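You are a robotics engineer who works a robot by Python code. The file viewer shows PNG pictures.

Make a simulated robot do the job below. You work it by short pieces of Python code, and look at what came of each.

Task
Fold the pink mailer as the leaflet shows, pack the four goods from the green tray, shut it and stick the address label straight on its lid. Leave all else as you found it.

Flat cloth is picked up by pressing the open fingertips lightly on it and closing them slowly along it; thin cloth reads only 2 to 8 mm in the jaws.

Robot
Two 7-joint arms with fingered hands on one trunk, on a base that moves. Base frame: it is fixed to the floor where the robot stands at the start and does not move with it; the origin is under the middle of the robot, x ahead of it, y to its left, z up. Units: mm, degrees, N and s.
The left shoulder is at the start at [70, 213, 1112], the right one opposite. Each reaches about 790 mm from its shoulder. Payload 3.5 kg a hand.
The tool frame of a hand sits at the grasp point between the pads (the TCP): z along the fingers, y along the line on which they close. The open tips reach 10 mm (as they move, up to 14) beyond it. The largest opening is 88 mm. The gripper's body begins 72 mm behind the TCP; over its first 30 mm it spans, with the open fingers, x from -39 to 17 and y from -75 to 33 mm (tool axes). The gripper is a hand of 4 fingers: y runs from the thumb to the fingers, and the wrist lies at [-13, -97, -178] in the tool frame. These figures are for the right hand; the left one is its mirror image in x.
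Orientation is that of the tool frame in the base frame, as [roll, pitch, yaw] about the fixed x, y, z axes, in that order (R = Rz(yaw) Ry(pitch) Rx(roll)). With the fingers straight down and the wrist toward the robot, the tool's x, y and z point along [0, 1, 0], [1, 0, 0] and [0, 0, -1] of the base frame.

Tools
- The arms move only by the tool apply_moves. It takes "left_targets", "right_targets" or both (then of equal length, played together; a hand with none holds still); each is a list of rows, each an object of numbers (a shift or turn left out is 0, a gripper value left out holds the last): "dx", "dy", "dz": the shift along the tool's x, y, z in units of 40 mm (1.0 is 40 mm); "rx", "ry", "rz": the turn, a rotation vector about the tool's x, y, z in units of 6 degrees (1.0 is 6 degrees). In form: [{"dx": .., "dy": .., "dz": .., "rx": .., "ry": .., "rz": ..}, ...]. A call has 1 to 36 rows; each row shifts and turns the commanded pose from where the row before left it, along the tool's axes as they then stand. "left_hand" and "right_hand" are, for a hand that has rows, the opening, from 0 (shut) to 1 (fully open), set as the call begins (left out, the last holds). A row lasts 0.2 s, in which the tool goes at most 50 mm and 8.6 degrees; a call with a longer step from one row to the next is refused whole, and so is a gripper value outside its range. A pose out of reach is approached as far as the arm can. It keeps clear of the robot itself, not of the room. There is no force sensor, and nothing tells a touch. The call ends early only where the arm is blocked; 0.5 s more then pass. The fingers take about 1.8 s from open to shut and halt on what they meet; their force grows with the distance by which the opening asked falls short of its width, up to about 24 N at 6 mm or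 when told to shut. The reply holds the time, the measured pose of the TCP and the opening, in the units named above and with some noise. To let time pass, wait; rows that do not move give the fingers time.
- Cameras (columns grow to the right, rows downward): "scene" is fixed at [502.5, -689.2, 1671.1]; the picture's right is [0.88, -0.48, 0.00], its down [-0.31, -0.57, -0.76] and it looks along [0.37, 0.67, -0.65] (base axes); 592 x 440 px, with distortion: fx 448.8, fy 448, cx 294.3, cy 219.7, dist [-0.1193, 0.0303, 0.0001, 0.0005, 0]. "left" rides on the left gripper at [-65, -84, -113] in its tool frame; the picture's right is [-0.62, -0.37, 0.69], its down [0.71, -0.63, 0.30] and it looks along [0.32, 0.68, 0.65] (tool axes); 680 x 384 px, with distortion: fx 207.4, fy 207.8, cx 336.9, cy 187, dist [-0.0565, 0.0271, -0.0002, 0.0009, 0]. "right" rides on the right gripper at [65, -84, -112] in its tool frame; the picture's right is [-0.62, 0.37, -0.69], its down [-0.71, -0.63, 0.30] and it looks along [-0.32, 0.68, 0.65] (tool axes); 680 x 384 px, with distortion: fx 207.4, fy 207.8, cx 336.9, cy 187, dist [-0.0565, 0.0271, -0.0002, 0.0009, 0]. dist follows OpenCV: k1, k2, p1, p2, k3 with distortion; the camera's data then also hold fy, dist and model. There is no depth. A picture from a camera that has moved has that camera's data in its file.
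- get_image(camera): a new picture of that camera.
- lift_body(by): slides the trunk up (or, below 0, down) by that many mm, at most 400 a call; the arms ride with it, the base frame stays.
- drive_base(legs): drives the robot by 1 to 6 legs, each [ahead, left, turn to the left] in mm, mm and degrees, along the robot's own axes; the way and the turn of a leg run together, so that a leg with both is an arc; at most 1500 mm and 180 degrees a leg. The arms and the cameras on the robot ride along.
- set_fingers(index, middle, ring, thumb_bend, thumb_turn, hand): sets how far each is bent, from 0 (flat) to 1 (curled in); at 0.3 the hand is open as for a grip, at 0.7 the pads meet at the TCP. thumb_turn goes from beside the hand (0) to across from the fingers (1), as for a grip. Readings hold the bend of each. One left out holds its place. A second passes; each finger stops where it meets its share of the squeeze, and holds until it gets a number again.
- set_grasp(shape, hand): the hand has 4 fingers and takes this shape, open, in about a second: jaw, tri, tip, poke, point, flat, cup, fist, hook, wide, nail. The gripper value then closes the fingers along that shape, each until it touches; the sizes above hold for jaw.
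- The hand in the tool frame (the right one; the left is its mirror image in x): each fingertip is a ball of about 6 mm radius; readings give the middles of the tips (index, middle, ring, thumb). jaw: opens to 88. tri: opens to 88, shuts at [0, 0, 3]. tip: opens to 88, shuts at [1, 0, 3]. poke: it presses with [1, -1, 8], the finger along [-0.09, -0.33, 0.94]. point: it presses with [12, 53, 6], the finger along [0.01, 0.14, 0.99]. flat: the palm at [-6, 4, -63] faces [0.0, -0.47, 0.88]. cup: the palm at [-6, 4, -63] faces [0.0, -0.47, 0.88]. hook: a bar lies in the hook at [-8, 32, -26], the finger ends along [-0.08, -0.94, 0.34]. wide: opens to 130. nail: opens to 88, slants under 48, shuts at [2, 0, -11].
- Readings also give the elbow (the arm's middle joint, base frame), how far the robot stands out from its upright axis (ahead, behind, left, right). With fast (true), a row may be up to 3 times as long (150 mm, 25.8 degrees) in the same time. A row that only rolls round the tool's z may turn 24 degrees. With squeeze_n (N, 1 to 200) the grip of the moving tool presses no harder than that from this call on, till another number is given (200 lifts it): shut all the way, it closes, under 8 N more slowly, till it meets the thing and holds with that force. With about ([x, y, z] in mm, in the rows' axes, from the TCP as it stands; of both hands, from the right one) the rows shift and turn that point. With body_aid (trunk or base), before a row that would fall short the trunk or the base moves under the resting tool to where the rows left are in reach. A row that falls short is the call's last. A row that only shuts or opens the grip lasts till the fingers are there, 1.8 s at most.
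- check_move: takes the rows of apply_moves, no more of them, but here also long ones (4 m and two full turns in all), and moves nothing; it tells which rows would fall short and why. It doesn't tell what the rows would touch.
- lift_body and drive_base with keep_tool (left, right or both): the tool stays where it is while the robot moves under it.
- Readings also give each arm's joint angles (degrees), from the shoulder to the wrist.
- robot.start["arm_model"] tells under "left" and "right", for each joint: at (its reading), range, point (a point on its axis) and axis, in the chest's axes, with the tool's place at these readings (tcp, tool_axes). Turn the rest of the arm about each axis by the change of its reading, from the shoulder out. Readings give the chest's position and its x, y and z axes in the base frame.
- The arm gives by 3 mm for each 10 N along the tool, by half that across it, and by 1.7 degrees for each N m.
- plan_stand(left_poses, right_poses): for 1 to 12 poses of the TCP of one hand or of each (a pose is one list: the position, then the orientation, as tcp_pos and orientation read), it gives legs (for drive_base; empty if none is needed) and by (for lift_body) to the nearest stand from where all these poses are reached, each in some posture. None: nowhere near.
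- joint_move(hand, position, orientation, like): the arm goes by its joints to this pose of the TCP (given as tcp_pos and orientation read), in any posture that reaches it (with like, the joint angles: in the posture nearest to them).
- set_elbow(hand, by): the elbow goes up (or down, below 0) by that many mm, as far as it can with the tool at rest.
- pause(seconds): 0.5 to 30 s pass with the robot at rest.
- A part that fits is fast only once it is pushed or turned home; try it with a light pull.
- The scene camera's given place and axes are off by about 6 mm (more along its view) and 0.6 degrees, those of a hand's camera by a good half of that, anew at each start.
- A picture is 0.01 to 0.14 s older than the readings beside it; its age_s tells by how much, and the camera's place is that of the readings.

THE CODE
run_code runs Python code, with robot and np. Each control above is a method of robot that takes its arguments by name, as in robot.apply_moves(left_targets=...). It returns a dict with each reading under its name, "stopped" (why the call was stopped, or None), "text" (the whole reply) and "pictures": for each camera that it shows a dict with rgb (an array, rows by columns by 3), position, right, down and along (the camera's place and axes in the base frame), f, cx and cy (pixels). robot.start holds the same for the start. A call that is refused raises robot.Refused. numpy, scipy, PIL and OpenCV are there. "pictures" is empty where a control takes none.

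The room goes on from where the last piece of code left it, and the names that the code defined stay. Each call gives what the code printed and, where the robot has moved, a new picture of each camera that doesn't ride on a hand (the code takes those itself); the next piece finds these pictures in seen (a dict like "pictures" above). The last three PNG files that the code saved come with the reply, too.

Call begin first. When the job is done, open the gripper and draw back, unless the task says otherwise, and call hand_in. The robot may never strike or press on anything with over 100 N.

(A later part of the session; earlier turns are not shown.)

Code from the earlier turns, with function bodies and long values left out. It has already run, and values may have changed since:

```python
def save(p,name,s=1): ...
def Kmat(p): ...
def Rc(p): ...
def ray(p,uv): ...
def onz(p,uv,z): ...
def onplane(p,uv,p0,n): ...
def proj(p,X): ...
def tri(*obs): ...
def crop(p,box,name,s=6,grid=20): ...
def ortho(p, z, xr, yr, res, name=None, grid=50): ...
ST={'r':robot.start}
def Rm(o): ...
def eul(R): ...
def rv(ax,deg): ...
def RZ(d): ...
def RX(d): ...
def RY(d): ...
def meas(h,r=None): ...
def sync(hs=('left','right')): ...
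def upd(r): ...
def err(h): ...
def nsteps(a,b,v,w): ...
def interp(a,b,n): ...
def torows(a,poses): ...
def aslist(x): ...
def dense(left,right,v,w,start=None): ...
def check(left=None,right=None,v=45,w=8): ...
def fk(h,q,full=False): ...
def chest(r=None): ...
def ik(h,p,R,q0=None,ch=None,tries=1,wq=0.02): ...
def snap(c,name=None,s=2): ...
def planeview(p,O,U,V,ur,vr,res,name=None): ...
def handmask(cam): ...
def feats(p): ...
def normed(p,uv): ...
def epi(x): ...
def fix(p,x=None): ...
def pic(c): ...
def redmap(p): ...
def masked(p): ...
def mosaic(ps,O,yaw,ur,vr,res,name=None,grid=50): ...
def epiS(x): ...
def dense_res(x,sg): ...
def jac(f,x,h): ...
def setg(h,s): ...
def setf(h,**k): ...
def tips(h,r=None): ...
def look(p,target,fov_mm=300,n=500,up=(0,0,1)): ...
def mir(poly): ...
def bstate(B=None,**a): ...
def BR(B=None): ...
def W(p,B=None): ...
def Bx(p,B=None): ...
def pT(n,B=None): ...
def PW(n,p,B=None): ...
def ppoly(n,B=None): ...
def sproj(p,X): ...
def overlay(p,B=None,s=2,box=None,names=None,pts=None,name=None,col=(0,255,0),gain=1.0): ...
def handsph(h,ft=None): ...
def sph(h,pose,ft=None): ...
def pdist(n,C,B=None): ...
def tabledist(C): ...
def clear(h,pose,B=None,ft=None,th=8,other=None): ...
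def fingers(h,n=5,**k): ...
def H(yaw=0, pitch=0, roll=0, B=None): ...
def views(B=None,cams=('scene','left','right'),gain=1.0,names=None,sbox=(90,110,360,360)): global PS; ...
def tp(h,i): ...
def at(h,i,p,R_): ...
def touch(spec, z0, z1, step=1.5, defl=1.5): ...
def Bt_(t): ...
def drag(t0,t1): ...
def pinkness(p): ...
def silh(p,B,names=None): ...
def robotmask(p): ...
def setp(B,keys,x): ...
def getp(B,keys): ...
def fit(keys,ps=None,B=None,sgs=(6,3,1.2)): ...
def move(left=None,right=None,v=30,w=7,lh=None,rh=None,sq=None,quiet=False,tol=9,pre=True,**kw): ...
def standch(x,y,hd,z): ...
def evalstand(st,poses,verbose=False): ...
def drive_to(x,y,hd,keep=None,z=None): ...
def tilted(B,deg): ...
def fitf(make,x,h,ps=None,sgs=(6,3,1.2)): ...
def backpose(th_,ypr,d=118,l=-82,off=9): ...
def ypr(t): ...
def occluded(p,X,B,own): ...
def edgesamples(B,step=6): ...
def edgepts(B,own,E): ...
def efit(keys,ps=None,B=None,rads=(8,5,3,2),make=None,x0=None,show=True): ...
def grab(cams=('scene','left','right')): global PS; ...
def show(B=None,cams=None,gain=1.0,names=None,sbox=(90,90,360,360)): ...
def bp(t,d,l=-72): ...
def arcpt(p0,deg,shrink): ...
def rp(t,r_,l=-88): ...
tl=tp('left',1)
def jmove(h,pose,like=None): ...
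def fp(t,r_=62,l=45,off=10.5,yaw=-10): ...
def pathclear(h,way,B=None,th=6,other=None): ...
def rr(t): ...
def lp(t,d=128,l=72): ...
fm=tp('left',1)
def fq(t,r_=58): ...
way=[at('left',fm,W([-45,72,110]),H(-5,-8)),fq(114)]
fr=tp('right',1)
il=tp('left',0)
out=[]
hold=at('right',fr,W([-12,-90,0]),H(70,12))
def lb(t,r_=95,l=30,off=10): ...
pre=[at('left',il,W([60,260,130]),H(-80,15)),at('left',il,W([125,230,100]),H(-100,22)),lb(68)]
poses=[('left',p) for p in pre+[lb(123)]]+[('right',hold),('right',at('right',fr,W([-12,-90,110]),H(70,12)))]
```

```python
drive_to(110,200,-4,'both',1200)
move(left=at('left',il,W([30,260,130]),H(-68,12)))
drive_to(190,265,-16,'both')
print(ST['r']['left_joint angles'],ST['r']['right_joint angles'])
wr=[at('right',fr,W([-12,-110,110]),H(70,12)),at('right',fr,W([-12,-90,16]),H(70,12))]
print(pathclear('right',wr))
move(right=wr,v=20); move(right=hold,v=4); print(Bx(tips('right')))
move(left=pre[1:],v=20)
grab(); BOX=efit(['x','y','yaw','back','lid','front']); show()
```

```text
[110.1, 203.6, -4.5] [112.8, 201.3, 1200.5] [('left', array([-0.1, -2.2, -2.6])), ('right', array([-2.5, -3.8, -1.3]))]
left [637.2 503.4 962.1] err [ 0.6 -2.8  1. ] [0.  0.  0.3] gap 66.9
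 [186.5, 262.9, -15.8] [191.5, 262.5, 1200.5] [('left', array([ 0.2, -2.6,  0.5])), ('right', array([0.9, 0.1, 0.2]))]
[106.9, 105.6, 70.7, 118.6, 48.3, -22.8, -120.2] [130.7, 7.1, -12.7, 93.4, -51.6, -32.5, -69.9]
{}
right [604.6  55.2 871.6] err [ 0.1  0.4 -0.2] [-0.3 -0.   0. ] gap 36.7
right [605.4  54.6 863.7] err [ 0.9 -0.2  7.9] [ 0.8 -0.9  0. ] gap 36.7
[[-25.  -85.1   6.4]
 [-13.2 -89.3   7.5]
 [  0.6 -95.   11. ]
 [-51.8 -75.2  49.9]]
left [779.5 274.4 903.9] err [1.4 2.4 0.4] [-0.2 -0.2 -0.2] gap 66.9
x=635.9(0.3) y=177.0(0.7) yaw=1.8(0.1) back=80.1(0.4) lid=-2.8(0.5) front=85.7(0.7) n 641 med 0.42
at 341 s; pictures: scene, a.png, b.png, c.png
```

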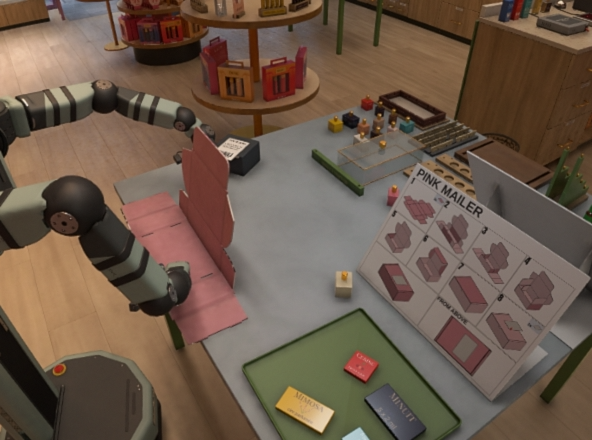

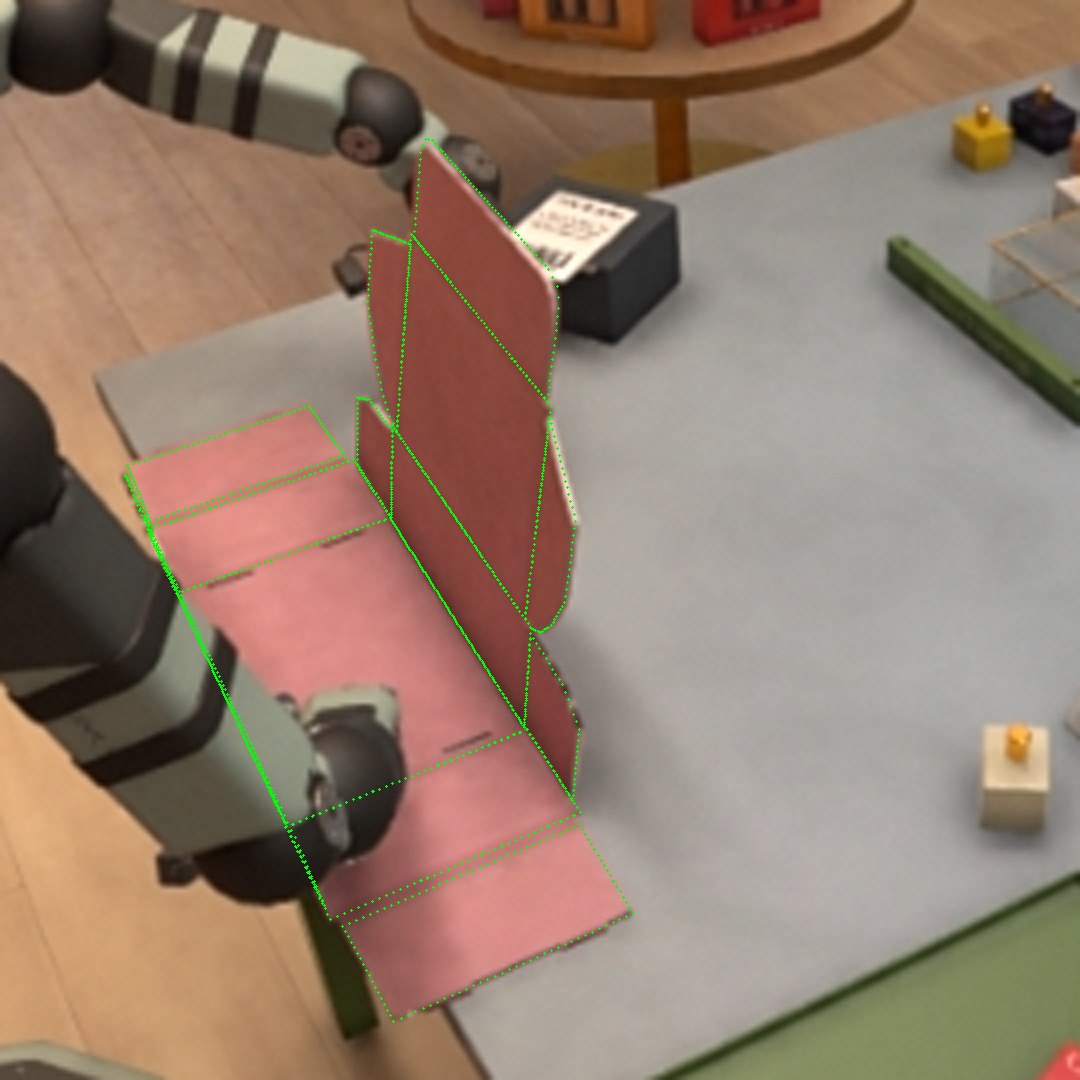

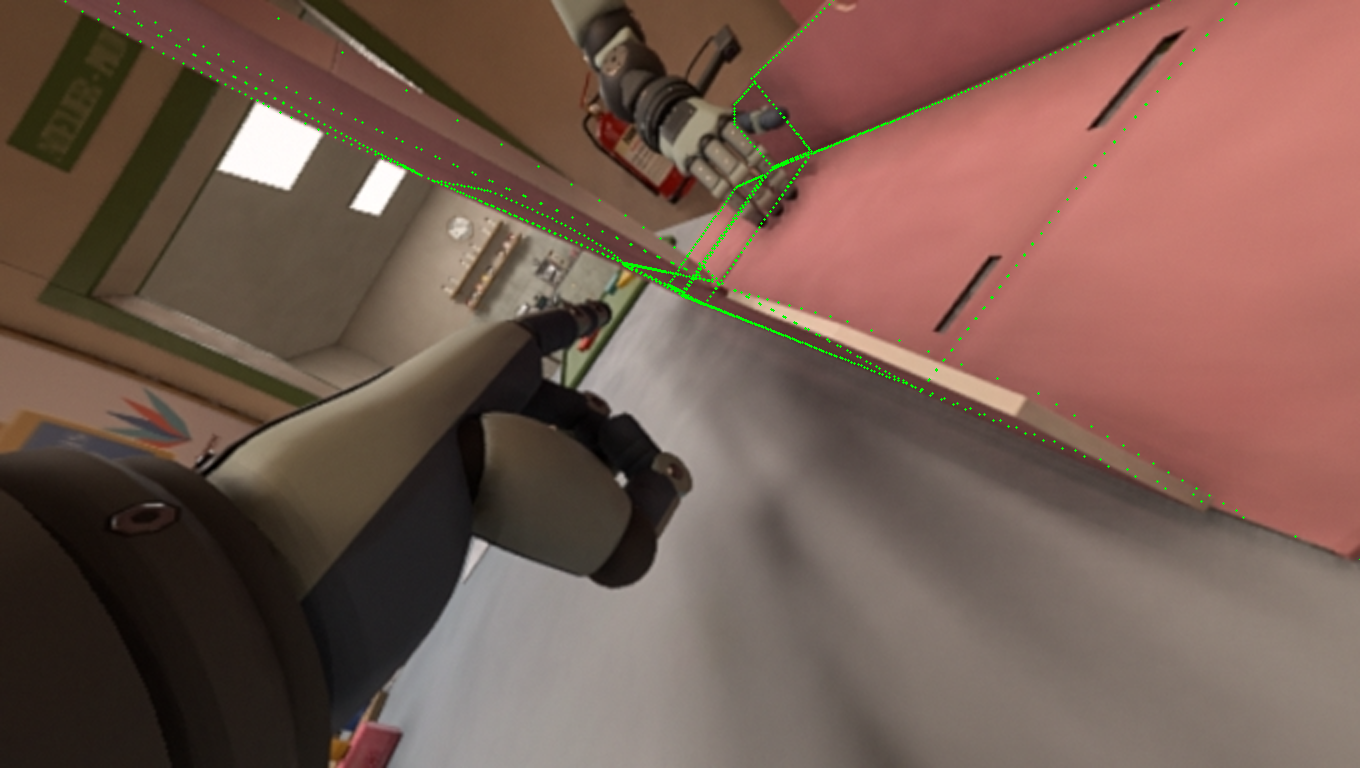

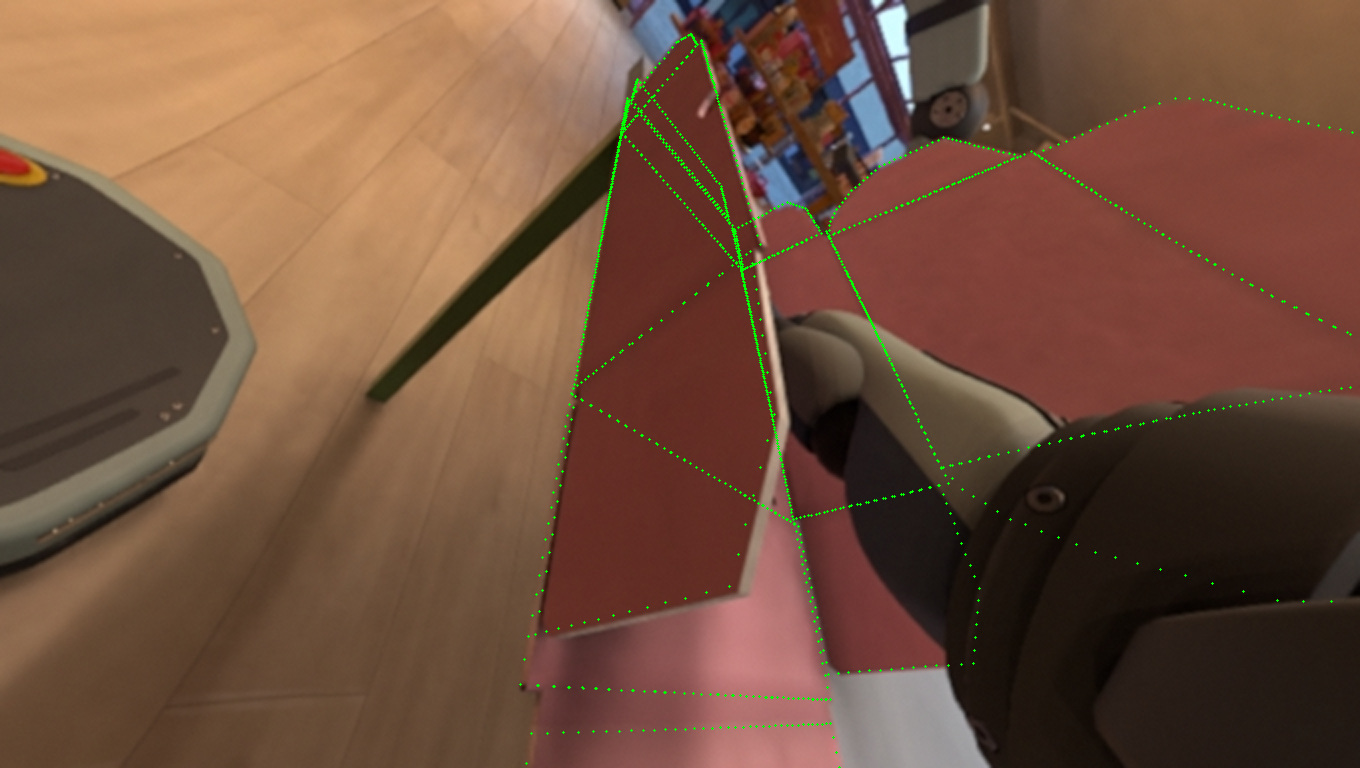

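```python
BOX['a']['lid']=0
def lb2(t): return lb(t,np.interp(t,[70,125],[99,90]),l=10)
move(left=[lb2(t) for t in (70,80,90,100,110,120)],v=8); print(err('right'),Bx(tips('right'))[1],Bx(tips('left'))[0])
grab(); Bfit=efit(['x','y','yaw','back','lid'],B=bstate(back=114),rads=(14,8,5,3,2)); show(Bfit)
```

```text
left [698.7 251.7 904.8] err [1.  1.7 2. ] [-0.3 -0.1 -0.1] gap 71.4
(array([0.4, 2.2, 8.1]), array([ 1. , -1. ,  0.1])) [-13.  -88.1   7.6] [38.2  9.  97.3]
x=636.9(0.3) y=176.7(0.7) yaw=1.7(0.1) back=116.3(0.4) lid=-1.7(0.6) n 533 med 0.42
at 345 s; pictures: scene, a.png, b.png, c.png
```

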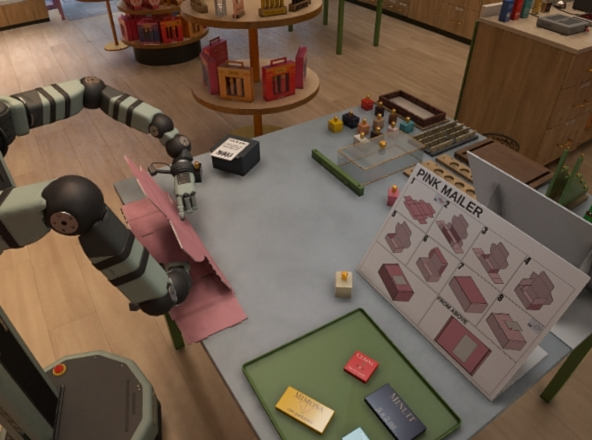

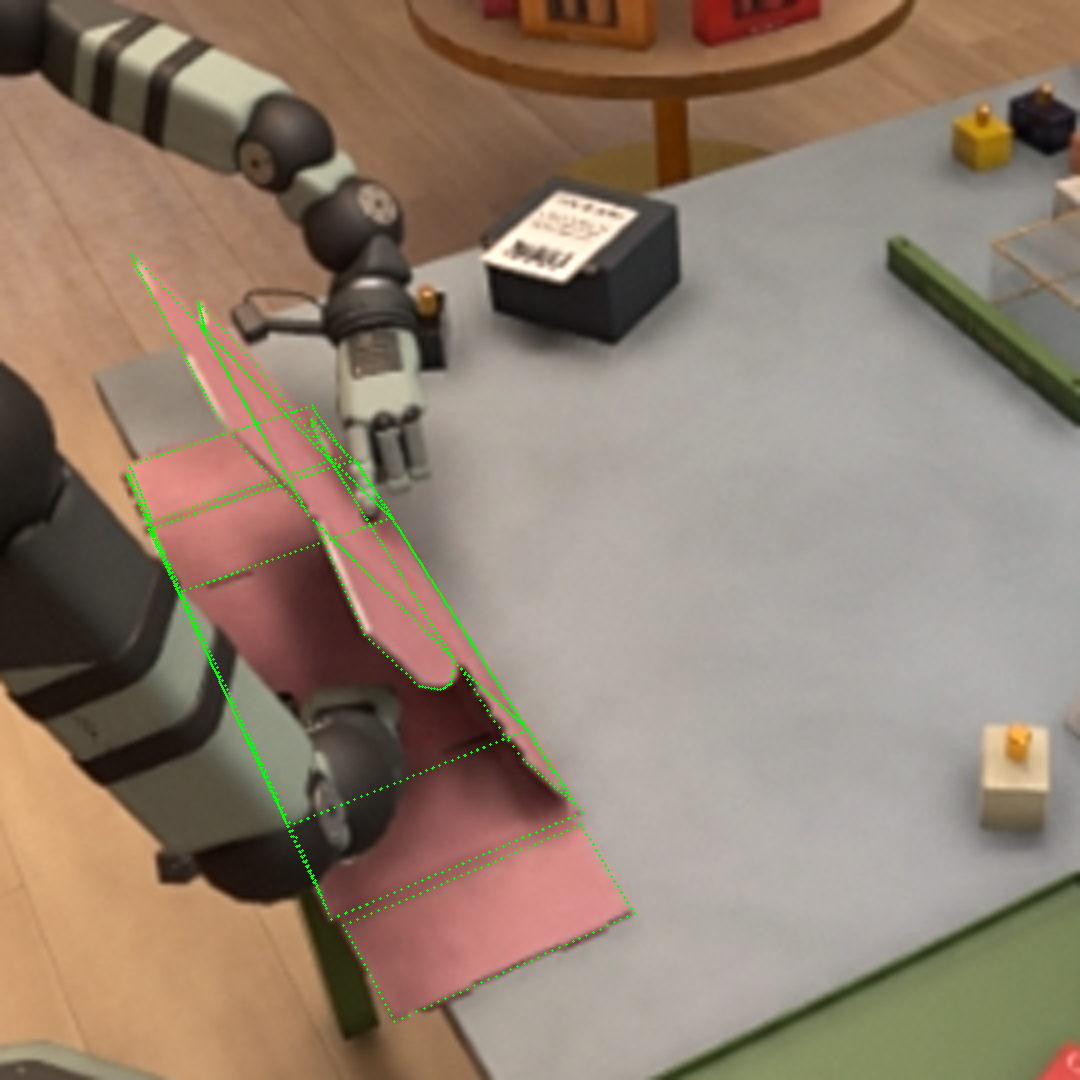

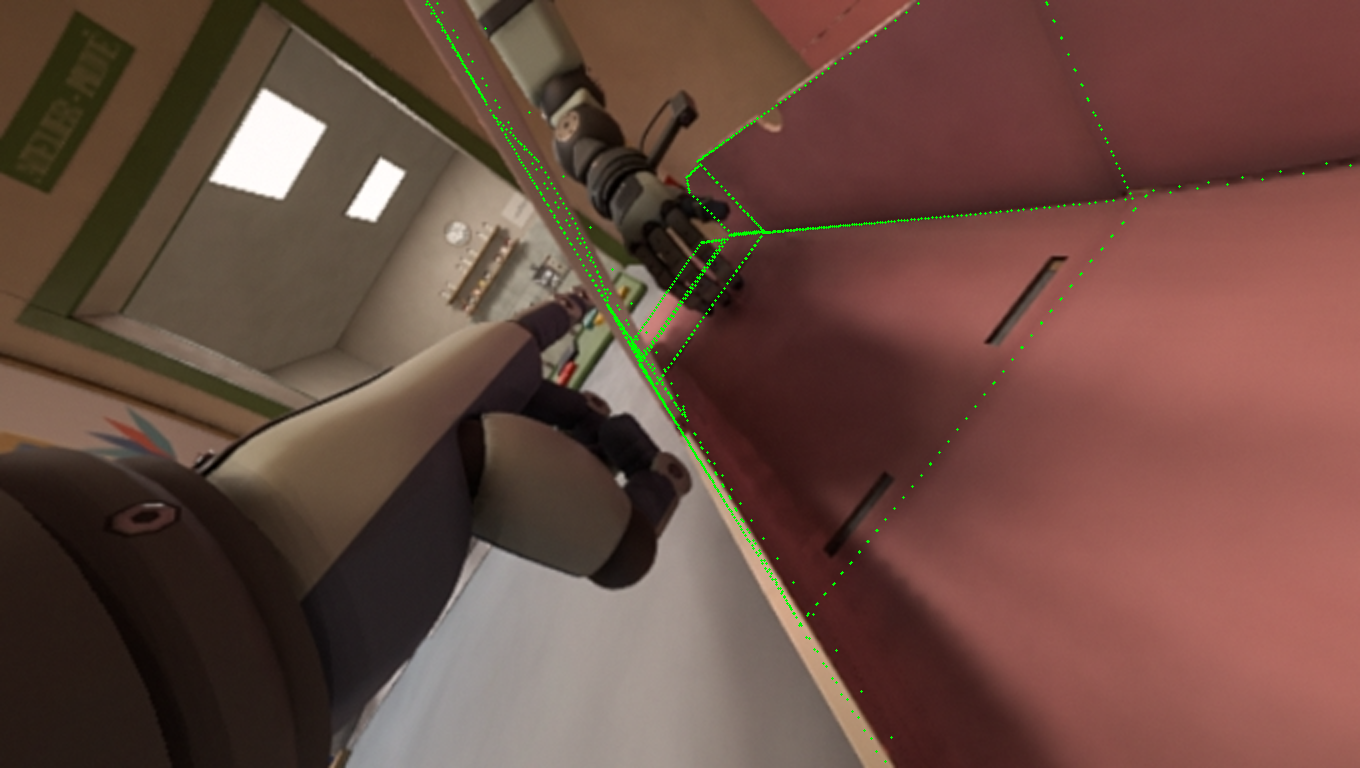

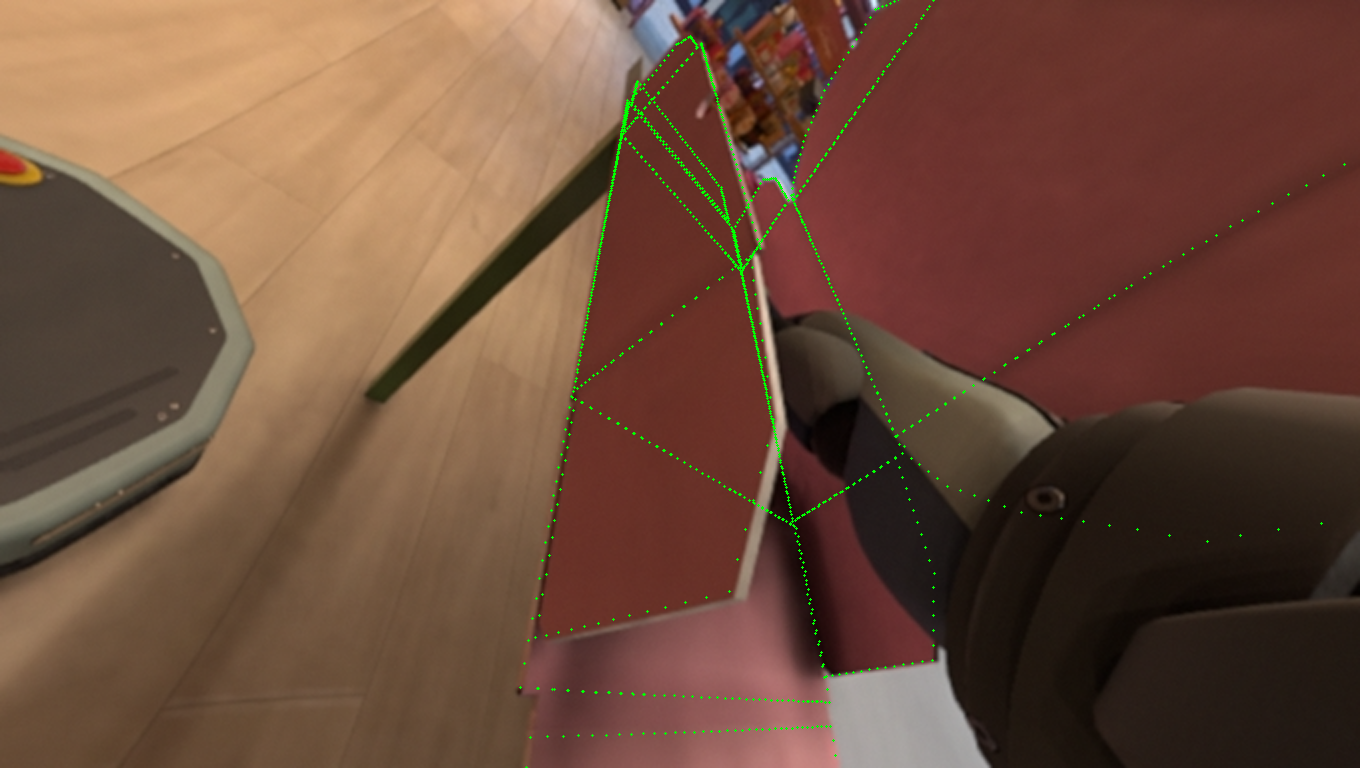

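```python
def rel():
    global BOX
    move(left=[lb2(t) for t in (110,100,90,80,72)],v=12,quiet=True); upd(robot.pause(seconds=.5))
    grab(); BOX=efit(['x','y','yaw','back','lid'],B=bstate(back=85,lid=0),rads=(14,8,5,3,2)); return BOX['a']['back']+.65*BOX['a']['lid']
a_=rel(); t=120
for k in range(2):
    if a_>85.5: break
    t+=min(87.5-a_,8)*1.05; print('to',t); BOX['a']['lid']=0
    move(left=[lb2(u) for u in (80,90,100,110,t)],v=9,quiet=True); upd(robot.pause(seconds=.5)); a_=rel()
show()
```

```text
x=635.1(0.3) y=176.7(0.6) yaw=1.8(0.1) back=94.0(0.4) lid=-2.0(0.6) n 562 med 0.36
at 348 s; pictures: scene, a.png, b.png, c.png
```

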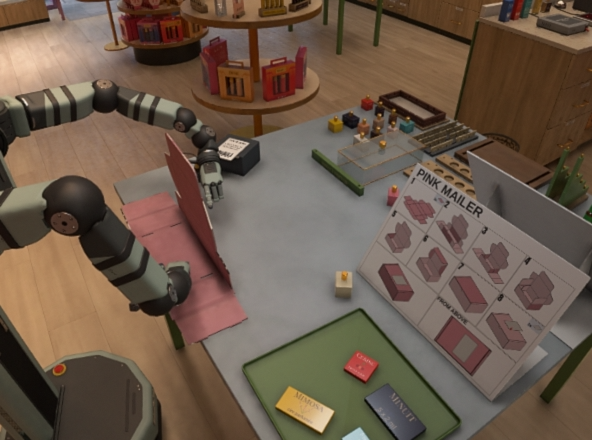

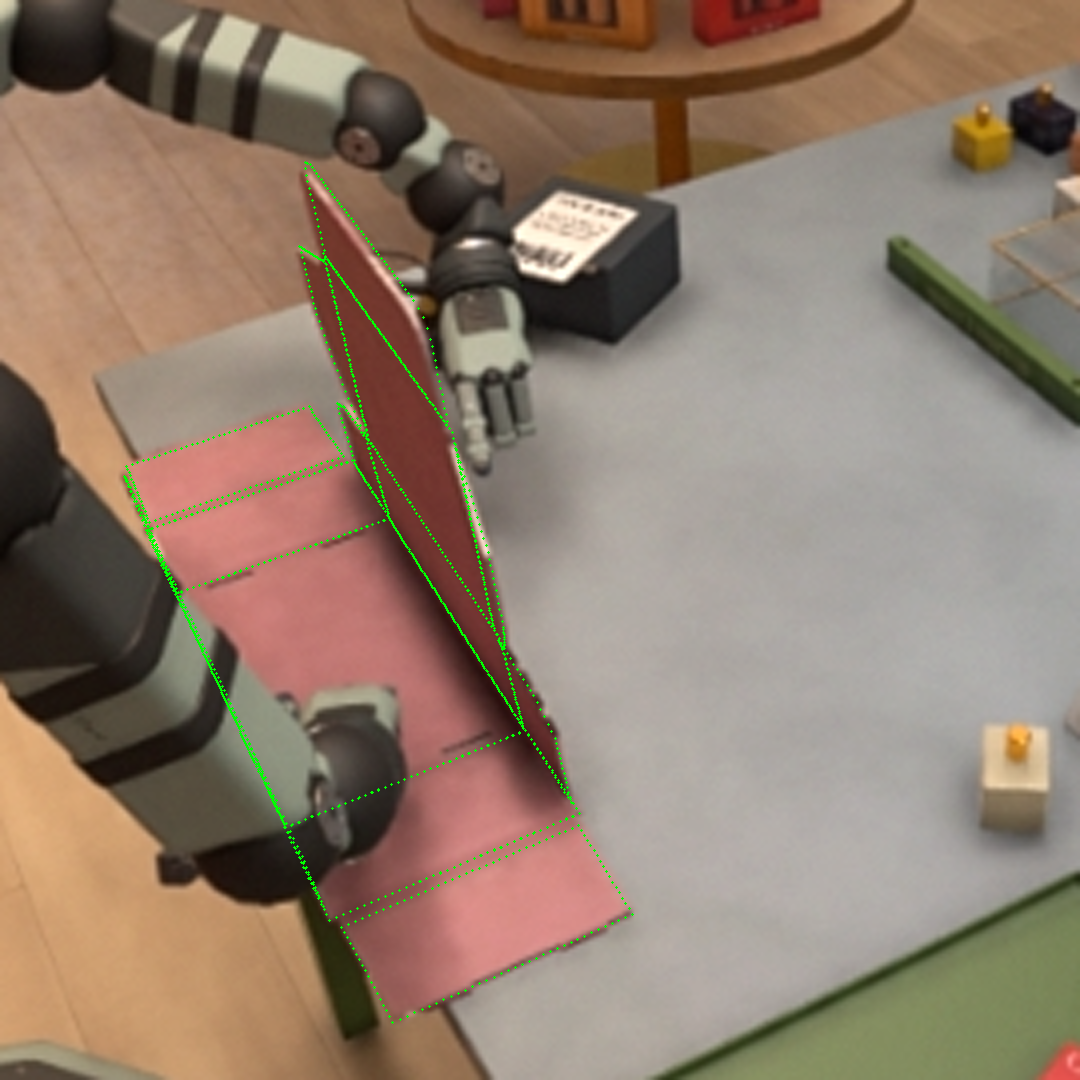

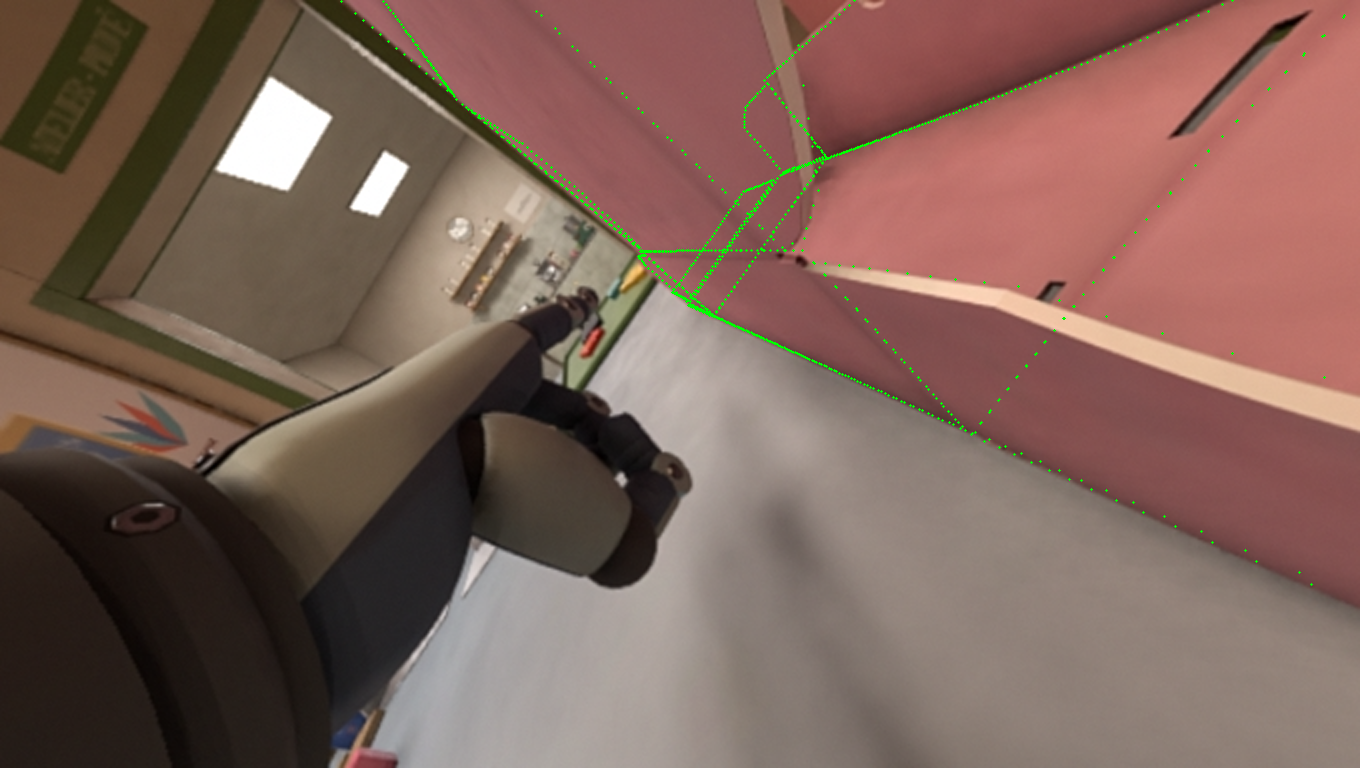

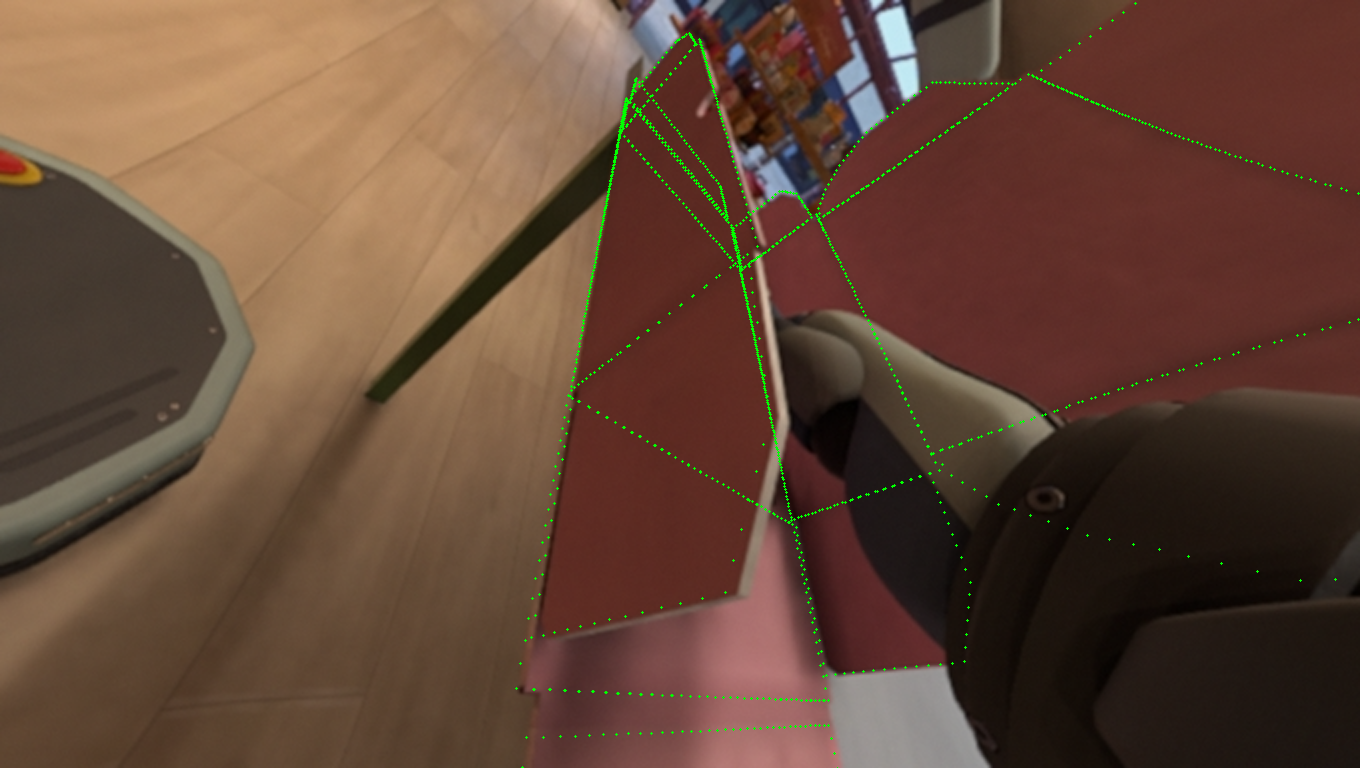

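```python
BOX['a']['lid']=-1.; BOX['a']['back']=93.5
def lf(t,d=135,l=70): return at('left',il,PW('lid',[77+d,l,7.5],bstate(back=t,lid=0)),H(-50,15))
way=[at('left',il,W([115,215,105]),H(-100,22)),at('left',il,W([30,215,135]),H(-70,15)),at('left',il,W([20,90,135]),H(-50,15)),lf(99)]
print(pathclear('left',way,other=(meas('right'),None)))
move(left=way,v=20)
move(left=[lf(t) for t in (92,84)],v=4); move(left=lf(102),v=10)
grab(); BOX=efit(['x','y','yaw','back','lid','front','duR'],B=bstate(back=85,lid=0),rads=(14,8,5,3,2))
```

```text
{}
Traceback (most recent call last):
  File "code59", line 6, in <module>
    move(left=way,v=20)
    ~~~~^^^^^^^^^^^^^^^
  File "code25", line 9, in move
    if 'every row is in reach' not in t: raise RuntimeError(t[:500])
                                         ^^^^^^^^^^^^^^^^^^^^^^^^^^^
RuntimeError: left hand would fall short: row 25 (row 25: joint 4 at its end (1 is at the shoulder); short by 10.0 mm and 2.0 degrees; another posture of the arm reaches the last pose; with body_aid the robot looks for a place from which the rows are in reach)
left fingertips at the last pose, as now bent (base frame): [[684.0, 246.0, 1004.0], [638.0, 322.0, 997.0], [645.0, 335.0, 1003.0], [629.0, 310.0, 992.0]]
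at 348 s; pictures: scene
```

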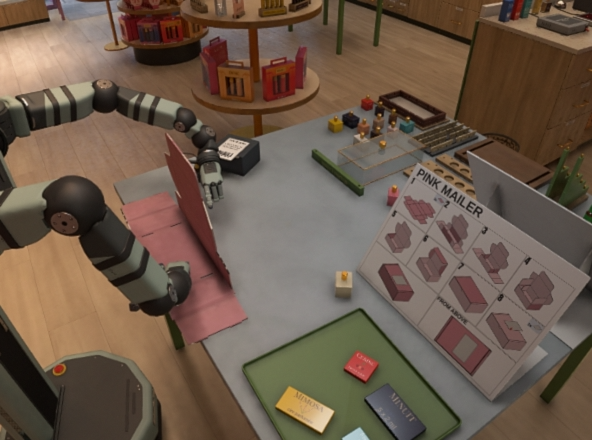

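```python
move(left=[at('left',il,W([115,215,105]),H(-100,22)),at('left',il,W([40,235,135]),H(-75,12))],right=[at('right',fr,W([-12,-95,30]),H(70,12)),at('right',fr,W([-12,-110,115]),H(60,5))],v=20)
drive_to(110,200,-4,'both')
move(left=at('left',il,W([20,200,135]),H(-50,12)))
drive_to(50,175,2,'both')
setg('right','jaw'); upd(robot.pause(seconds=.8))
print(ST['r']['left_joint angles'],ST['r']['right_joint angles'],ST['r']['right_fingertips'])
hold=(W([-5,-35,3]),H(55,0)); wr=[(W([-15,-45,110]),H(55,0)),(W([-5,-35,16]),H(55,0))]
print(pathclear('right',wr,th=10))
grab(); BOX=efit(['x','y','yaw','back','lid','front','duR'])
```

```text
left [655.8 485.5 966.5] err [0.7 2.  0.4] [-0.3 -0.2  0.2] gap 71.8
right [599.3  39.3 976.5] err [-0.7  0.9  1.1] [-0.3 -0.3 -0.1] gap 37.0
 [114.1, 199.8, -3.9] [115.4, 201.2, 1202.8] [('left', array([ 1.4,  1.3, -0.3])), ('right', array([-1.4, -1.7,  1.5]))]
left [606.9 434.8 967.9] err [-0.6 -1.1  1.8] [ 0.2  0.1 -0.2] gap 71.8
 [46.3, 178.3, 1.6] [50.3, 175.0, 1200.2] [('left', array([-2.8, -3.2,  2.5])), ('right', array([-1. , -0.3,  1.4]))]
[96.4, 61.2, 73.9, 91.6, 31.5, -16.5, -101.2] [128.8, 8.8, -9.0, 94.1, -42.6, -14.1, -54.2] [[4.8, 48.2, 2.2], [-8.6, 49.1, 4.1], [-24.6, 50.6, 1.1], [0.2, -49.8, 0.5]]
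{'base': ('middle', 5.9, 0.95), 'table': ('middle', 7.7, 0.95)}
x=634.6(0.4) y=177.1(0.4) yaw=1.6(0.1) back=92.7(0.8) lid=1.6(1.1) front=86.3(0.5) duR=10.3(1.3) n 840 med 0.45
at 360 s; pictures: scene
```

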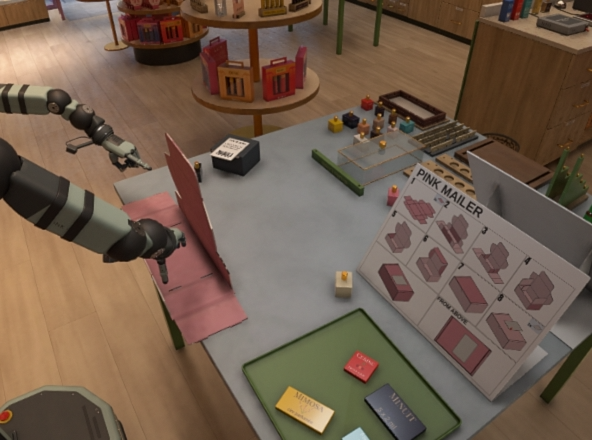

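```python
BOX['a']['lid']=0;BOX['a']['back']=93.8
hold=(W([-5,-35,4]),H(55,0))
move(right=wr,v=20); move(right=hold,v=4)
def lf(t,d=135,l=80): return at('left',il,PW('lid',[77+d,l,7.5],bstate(back=t,lid=0)),H(-30,12))
way=[at('left',il,W([20,100,135]),H(-30,12)),lf(99)]
print(pathclear('left',way,other=(meas('right'),None)))
move(left=way,v=20)
move(left=[lf(t) for t in (92,84)],v=4); move(left=lf(104),v=10)
grab(); BOX=efit(['x','y','yaw','back','lid','front','duR'],B=bstate(back=85,lid=0),rads=(14,8,5,3,2))
move(left=(W([-110,190,125]),H(-10,0)))
setg('left','jaw');upd(robot.pause(seconds=1)); il=tp('left',0); print(ST['r']['left_fingertips'])
def earpose(h,n,t,r_=52,z=40,off=9,yaw=0,pitch=0):
    s=1 if n[2]=='L' else -1; fs=-1 if n[0]=='f' else 1
    B=bstate(**{n:t}); return at(h,tp(h,0),PW(n,[fs*(77+z),s*(116.5+r_),-off],B),H(yaw,pitch)),B
for t in (0,30,60,90,120):
    a,B=earpose('left','feL',t,yaw=0); print('f',t,clear('left',a,B,other=(meas('right'),None)))
    a,B=earpose('left','beL',t,r_=56,yaw=-40); B['a']['feL']=88; print('b',t,clear('left',a,B,other=(meas('right'),None)))
```

```text
right [631.7 142.6 876.1] err [ 0.5  1.1 -1.4] [-0.2  0.1  0. ] gap 82.2
right [632.2 141.1 871.4] err [ 1.7 -0.9  5.9] [ 0.5 -1.1  0.2] gap 80.6
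{}
left [622.9 302.4 962.8] err [ 0.9  2.7 -0.5] [-0.2  0.1 -0.2] gap 71.8
left [659.6 302.5 965.2] err [ 2.5  1.8 -0.9] [-0.2  0.1 -0.2] gap 71.7
left [611.5 302.5 960. ] err [ 0.9  3.1 -0.3] [-0.2  0.1 -0.1] gap 71.8
x=635.2(0.5) y=177.3(1.0) yaw=1.7(0.1) back=82.0(1.0) lid=1.1(1.3) front=85.6(0.4) duR=9.6(1.4) n 563 med 0.44
left [521.2 365.4 985.7] err [ 1.7  1.5 -0.8] [ 0.1 -0.2  0.3] gap 71.8
[[-5.3, 49.6, 1.9], [8.9, 49.6, 2.5], [22.8, 49.3, 0.3], [0.4, -50.3, 1.0]]
f 0 {'feL': ('index', 1.4)}
b 0 {'beL': ('index', -8.0)}
f 30 {'feL': ('index', 1.0)}
b 30 {'beL': ('index', -5.7)}
f 60 {'feL': ('index', -0.3)}
b 60 {'beL': ('index', -2.1)}
f 90 {'feL': ('index', -1.6)}
b 90 {'beL': ('index', 1.4)}
f 120 {'feL': ('index', -2.5)}
b 120 {'beL': ('index', 1.4)}
at 376 s; pictures: scene
```

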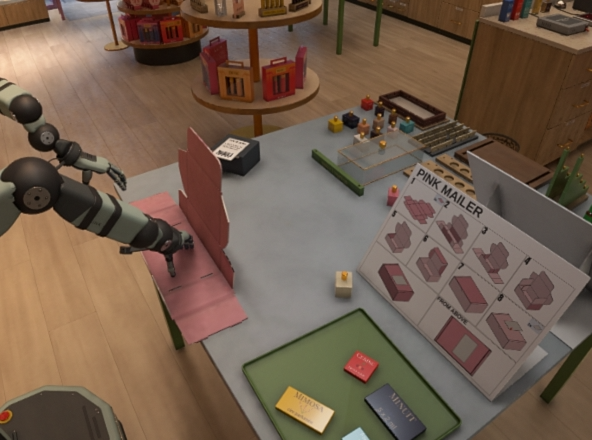

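```python
BOX['a']['back']=82.7;BOX['a']['lid']=0
def fe(t): return earpose('left','feL',t,r_=52,z=42,yaw=0,pitch=-10)[0]
way=[at('left',il,W([-105,170,100]),H(0,-10)),fe(-18)]
print(pathclear('left',way,other=(meas('right'),None)))
move(left=way,v=20)
move(left=[fe(t) for t in range(-8,119,9)],v=9); print(Bx(tips('left'))[0],err('right'))
grab(); Bfit=efit(['x','y','yaw','front','feL'],B=bstate(feL=116),rads=(14,8,5,3,2)); show(Bfit)
```

```text
{}
left [478.9 344.  910.2] err [ 2.   2.9 -1.8] [-0.1 -0.3 -0.3] gap 81.2
left [555.4 281.7 917.3] err [ 2.1  1.5 -0.4] [-0.1 -0.2  0.1] gap 88.2
[-26.4 101.6  45.6] (array([2.3, 1.6, 5.2]), array([ 0.7, -1.1,  0.3]))
x=635.5(0.4) y=177.1(1.1) yaw=1.5(0.1) front=93.5(0.5) feL=115.6(1.4) n 547 med 0.48
at 386 s; pictures: scene, a.png, b.png, c.png
```

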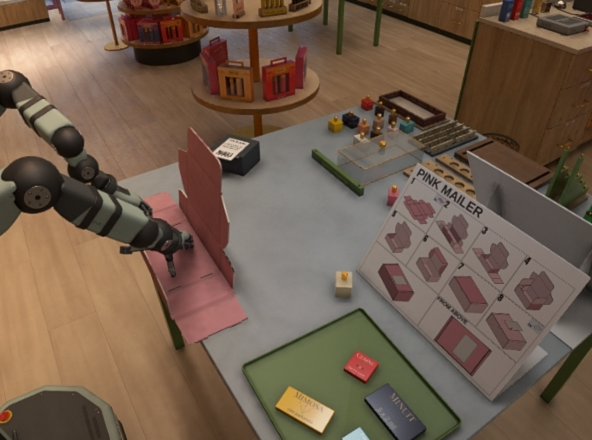

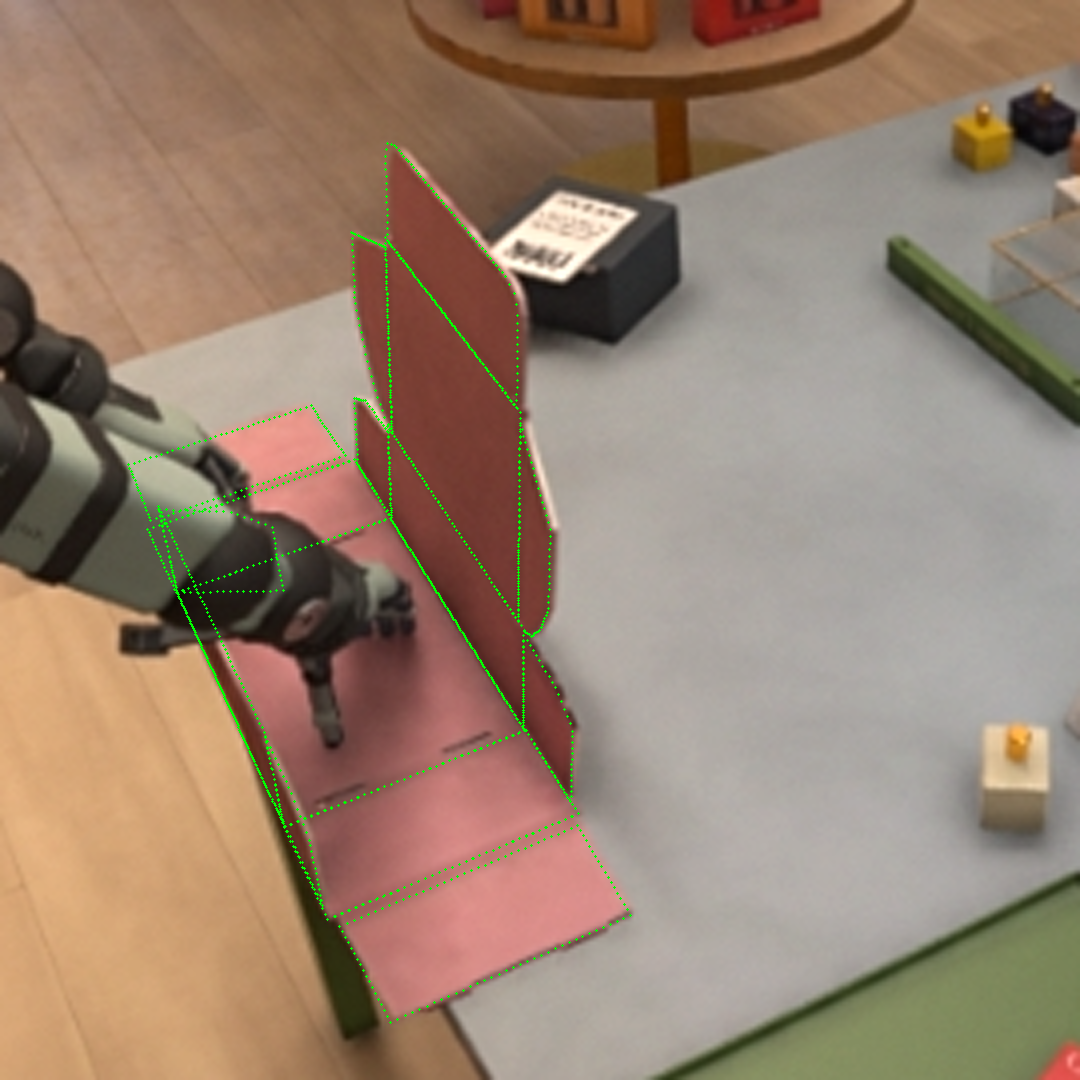

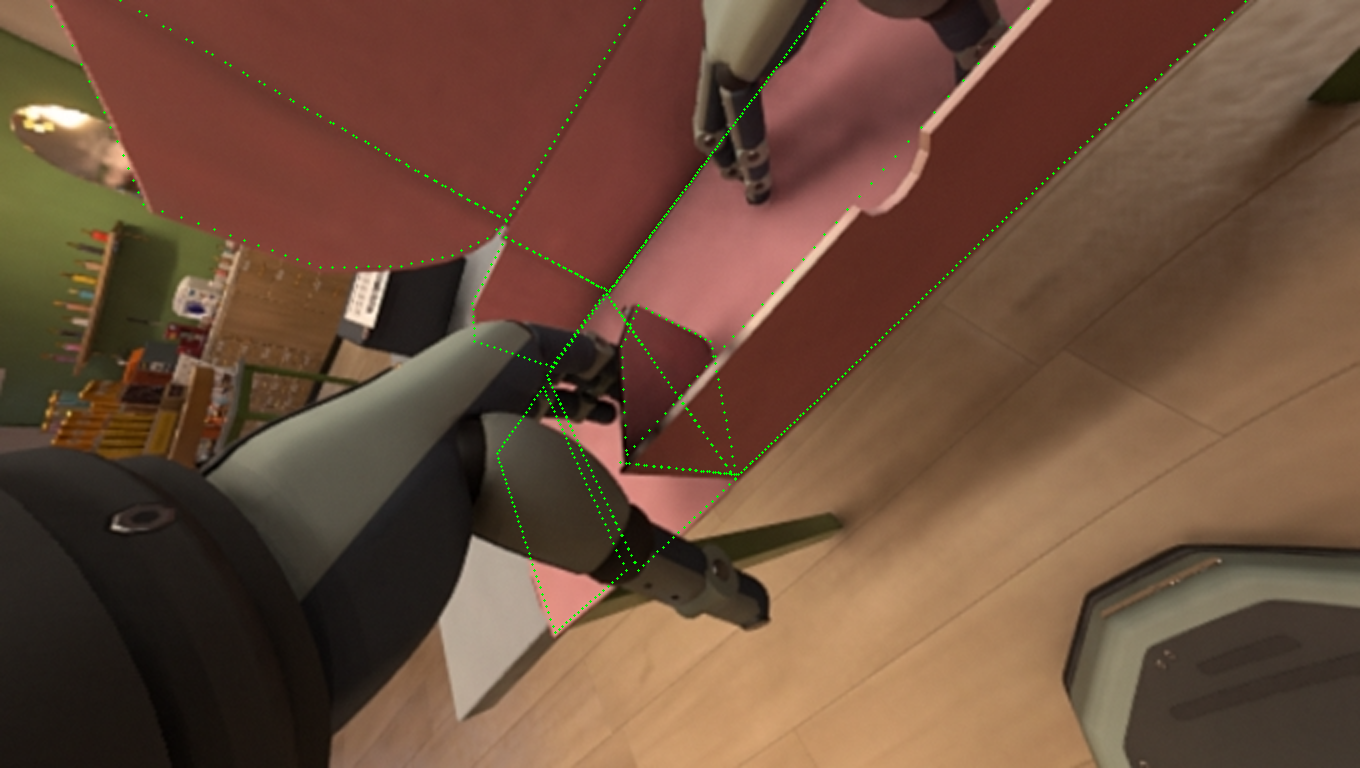

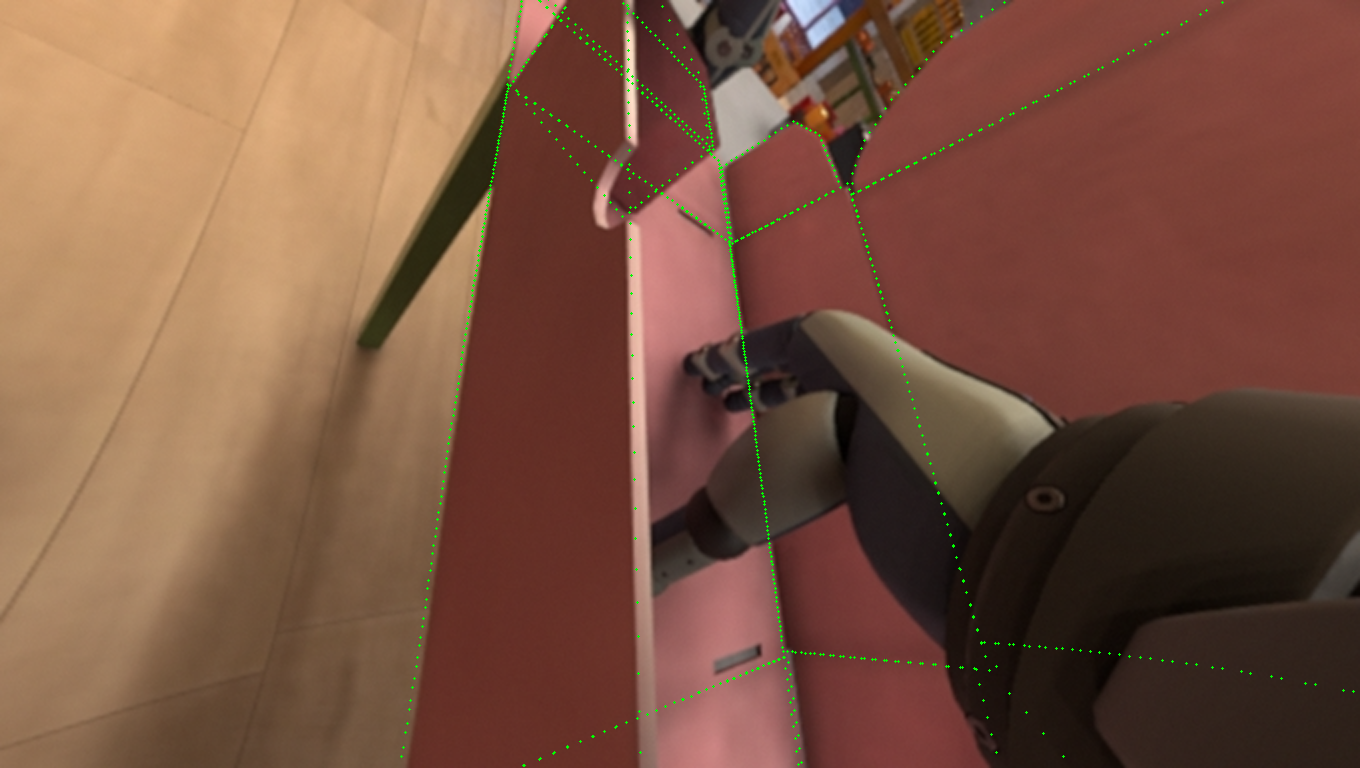

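```python
move(left=[fe(t) for t in (105,95,85,75,62,50)],v=10)
grab(); BOX=efit(['x','y','yaw','front','feL'],B=bstate(feL=85,front=92),rads=(14,8,5,3,2))
def be(t): return earpose('left','beL',t,r_=56,z=42,yaw=np.interp(t,[0,70],[-60,-35]),pitch=-10,off=np.interp(t,[0,60],[12,9]))[0]
way=[at('left',il,W([0,215,50]),H(-40,-10)),at('left',il,W([100,215,45]),H(-60,-10)),be(-10)]
print(pathclear('left',way,other=(meas('right'),None)))
for t in (0,30,60,90,118): print(t,clear('left',be(t),bstate(beL=t),other=(meas('right'),None)))
print(check(left=way+[be(30),be(60),be(118)]))
show()
```

```text
left [535.4 338.4 914.8] err [ 1.5  2.1 -1.6] [ 0.  -0.2 -0. ] gap 86.9
x=635.7(0.4) y=177.7(0.5) yaw=1.7(0.1) front=88.9(0.4) feL=88.3(0.7) n 631 med 0.48
{'duL': ('palm', 2.6, 0.9642857142857143)}
0 {'beL': ('index', -0.9), 'duL': ('palm', 5.3)}
30 {'beL': ('index', -2.5)}
60 {'beL': ('index', -3.1)}
90 {'beL': ('index', -1.8)}
118 {'beL': ('index', -0.4)}
left hand would fall short: row 3 (row 3: the arm is stretched; short by 13.0 mm and 0.0 degrees; another posture of the arm reaches the last pose; with body_aid the robot looks for a place from which the rows are in reach)
left fingertips at the last pose, as now bent (base frame): [[664.0, 278.0, 909.0], [675.0, 288.0, 908.0], [683.0, 299.0, 911.0], [588.0, 334.0, 928.0]]
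at 394 s; pictures: scene, a.png, b.png, c.png
```

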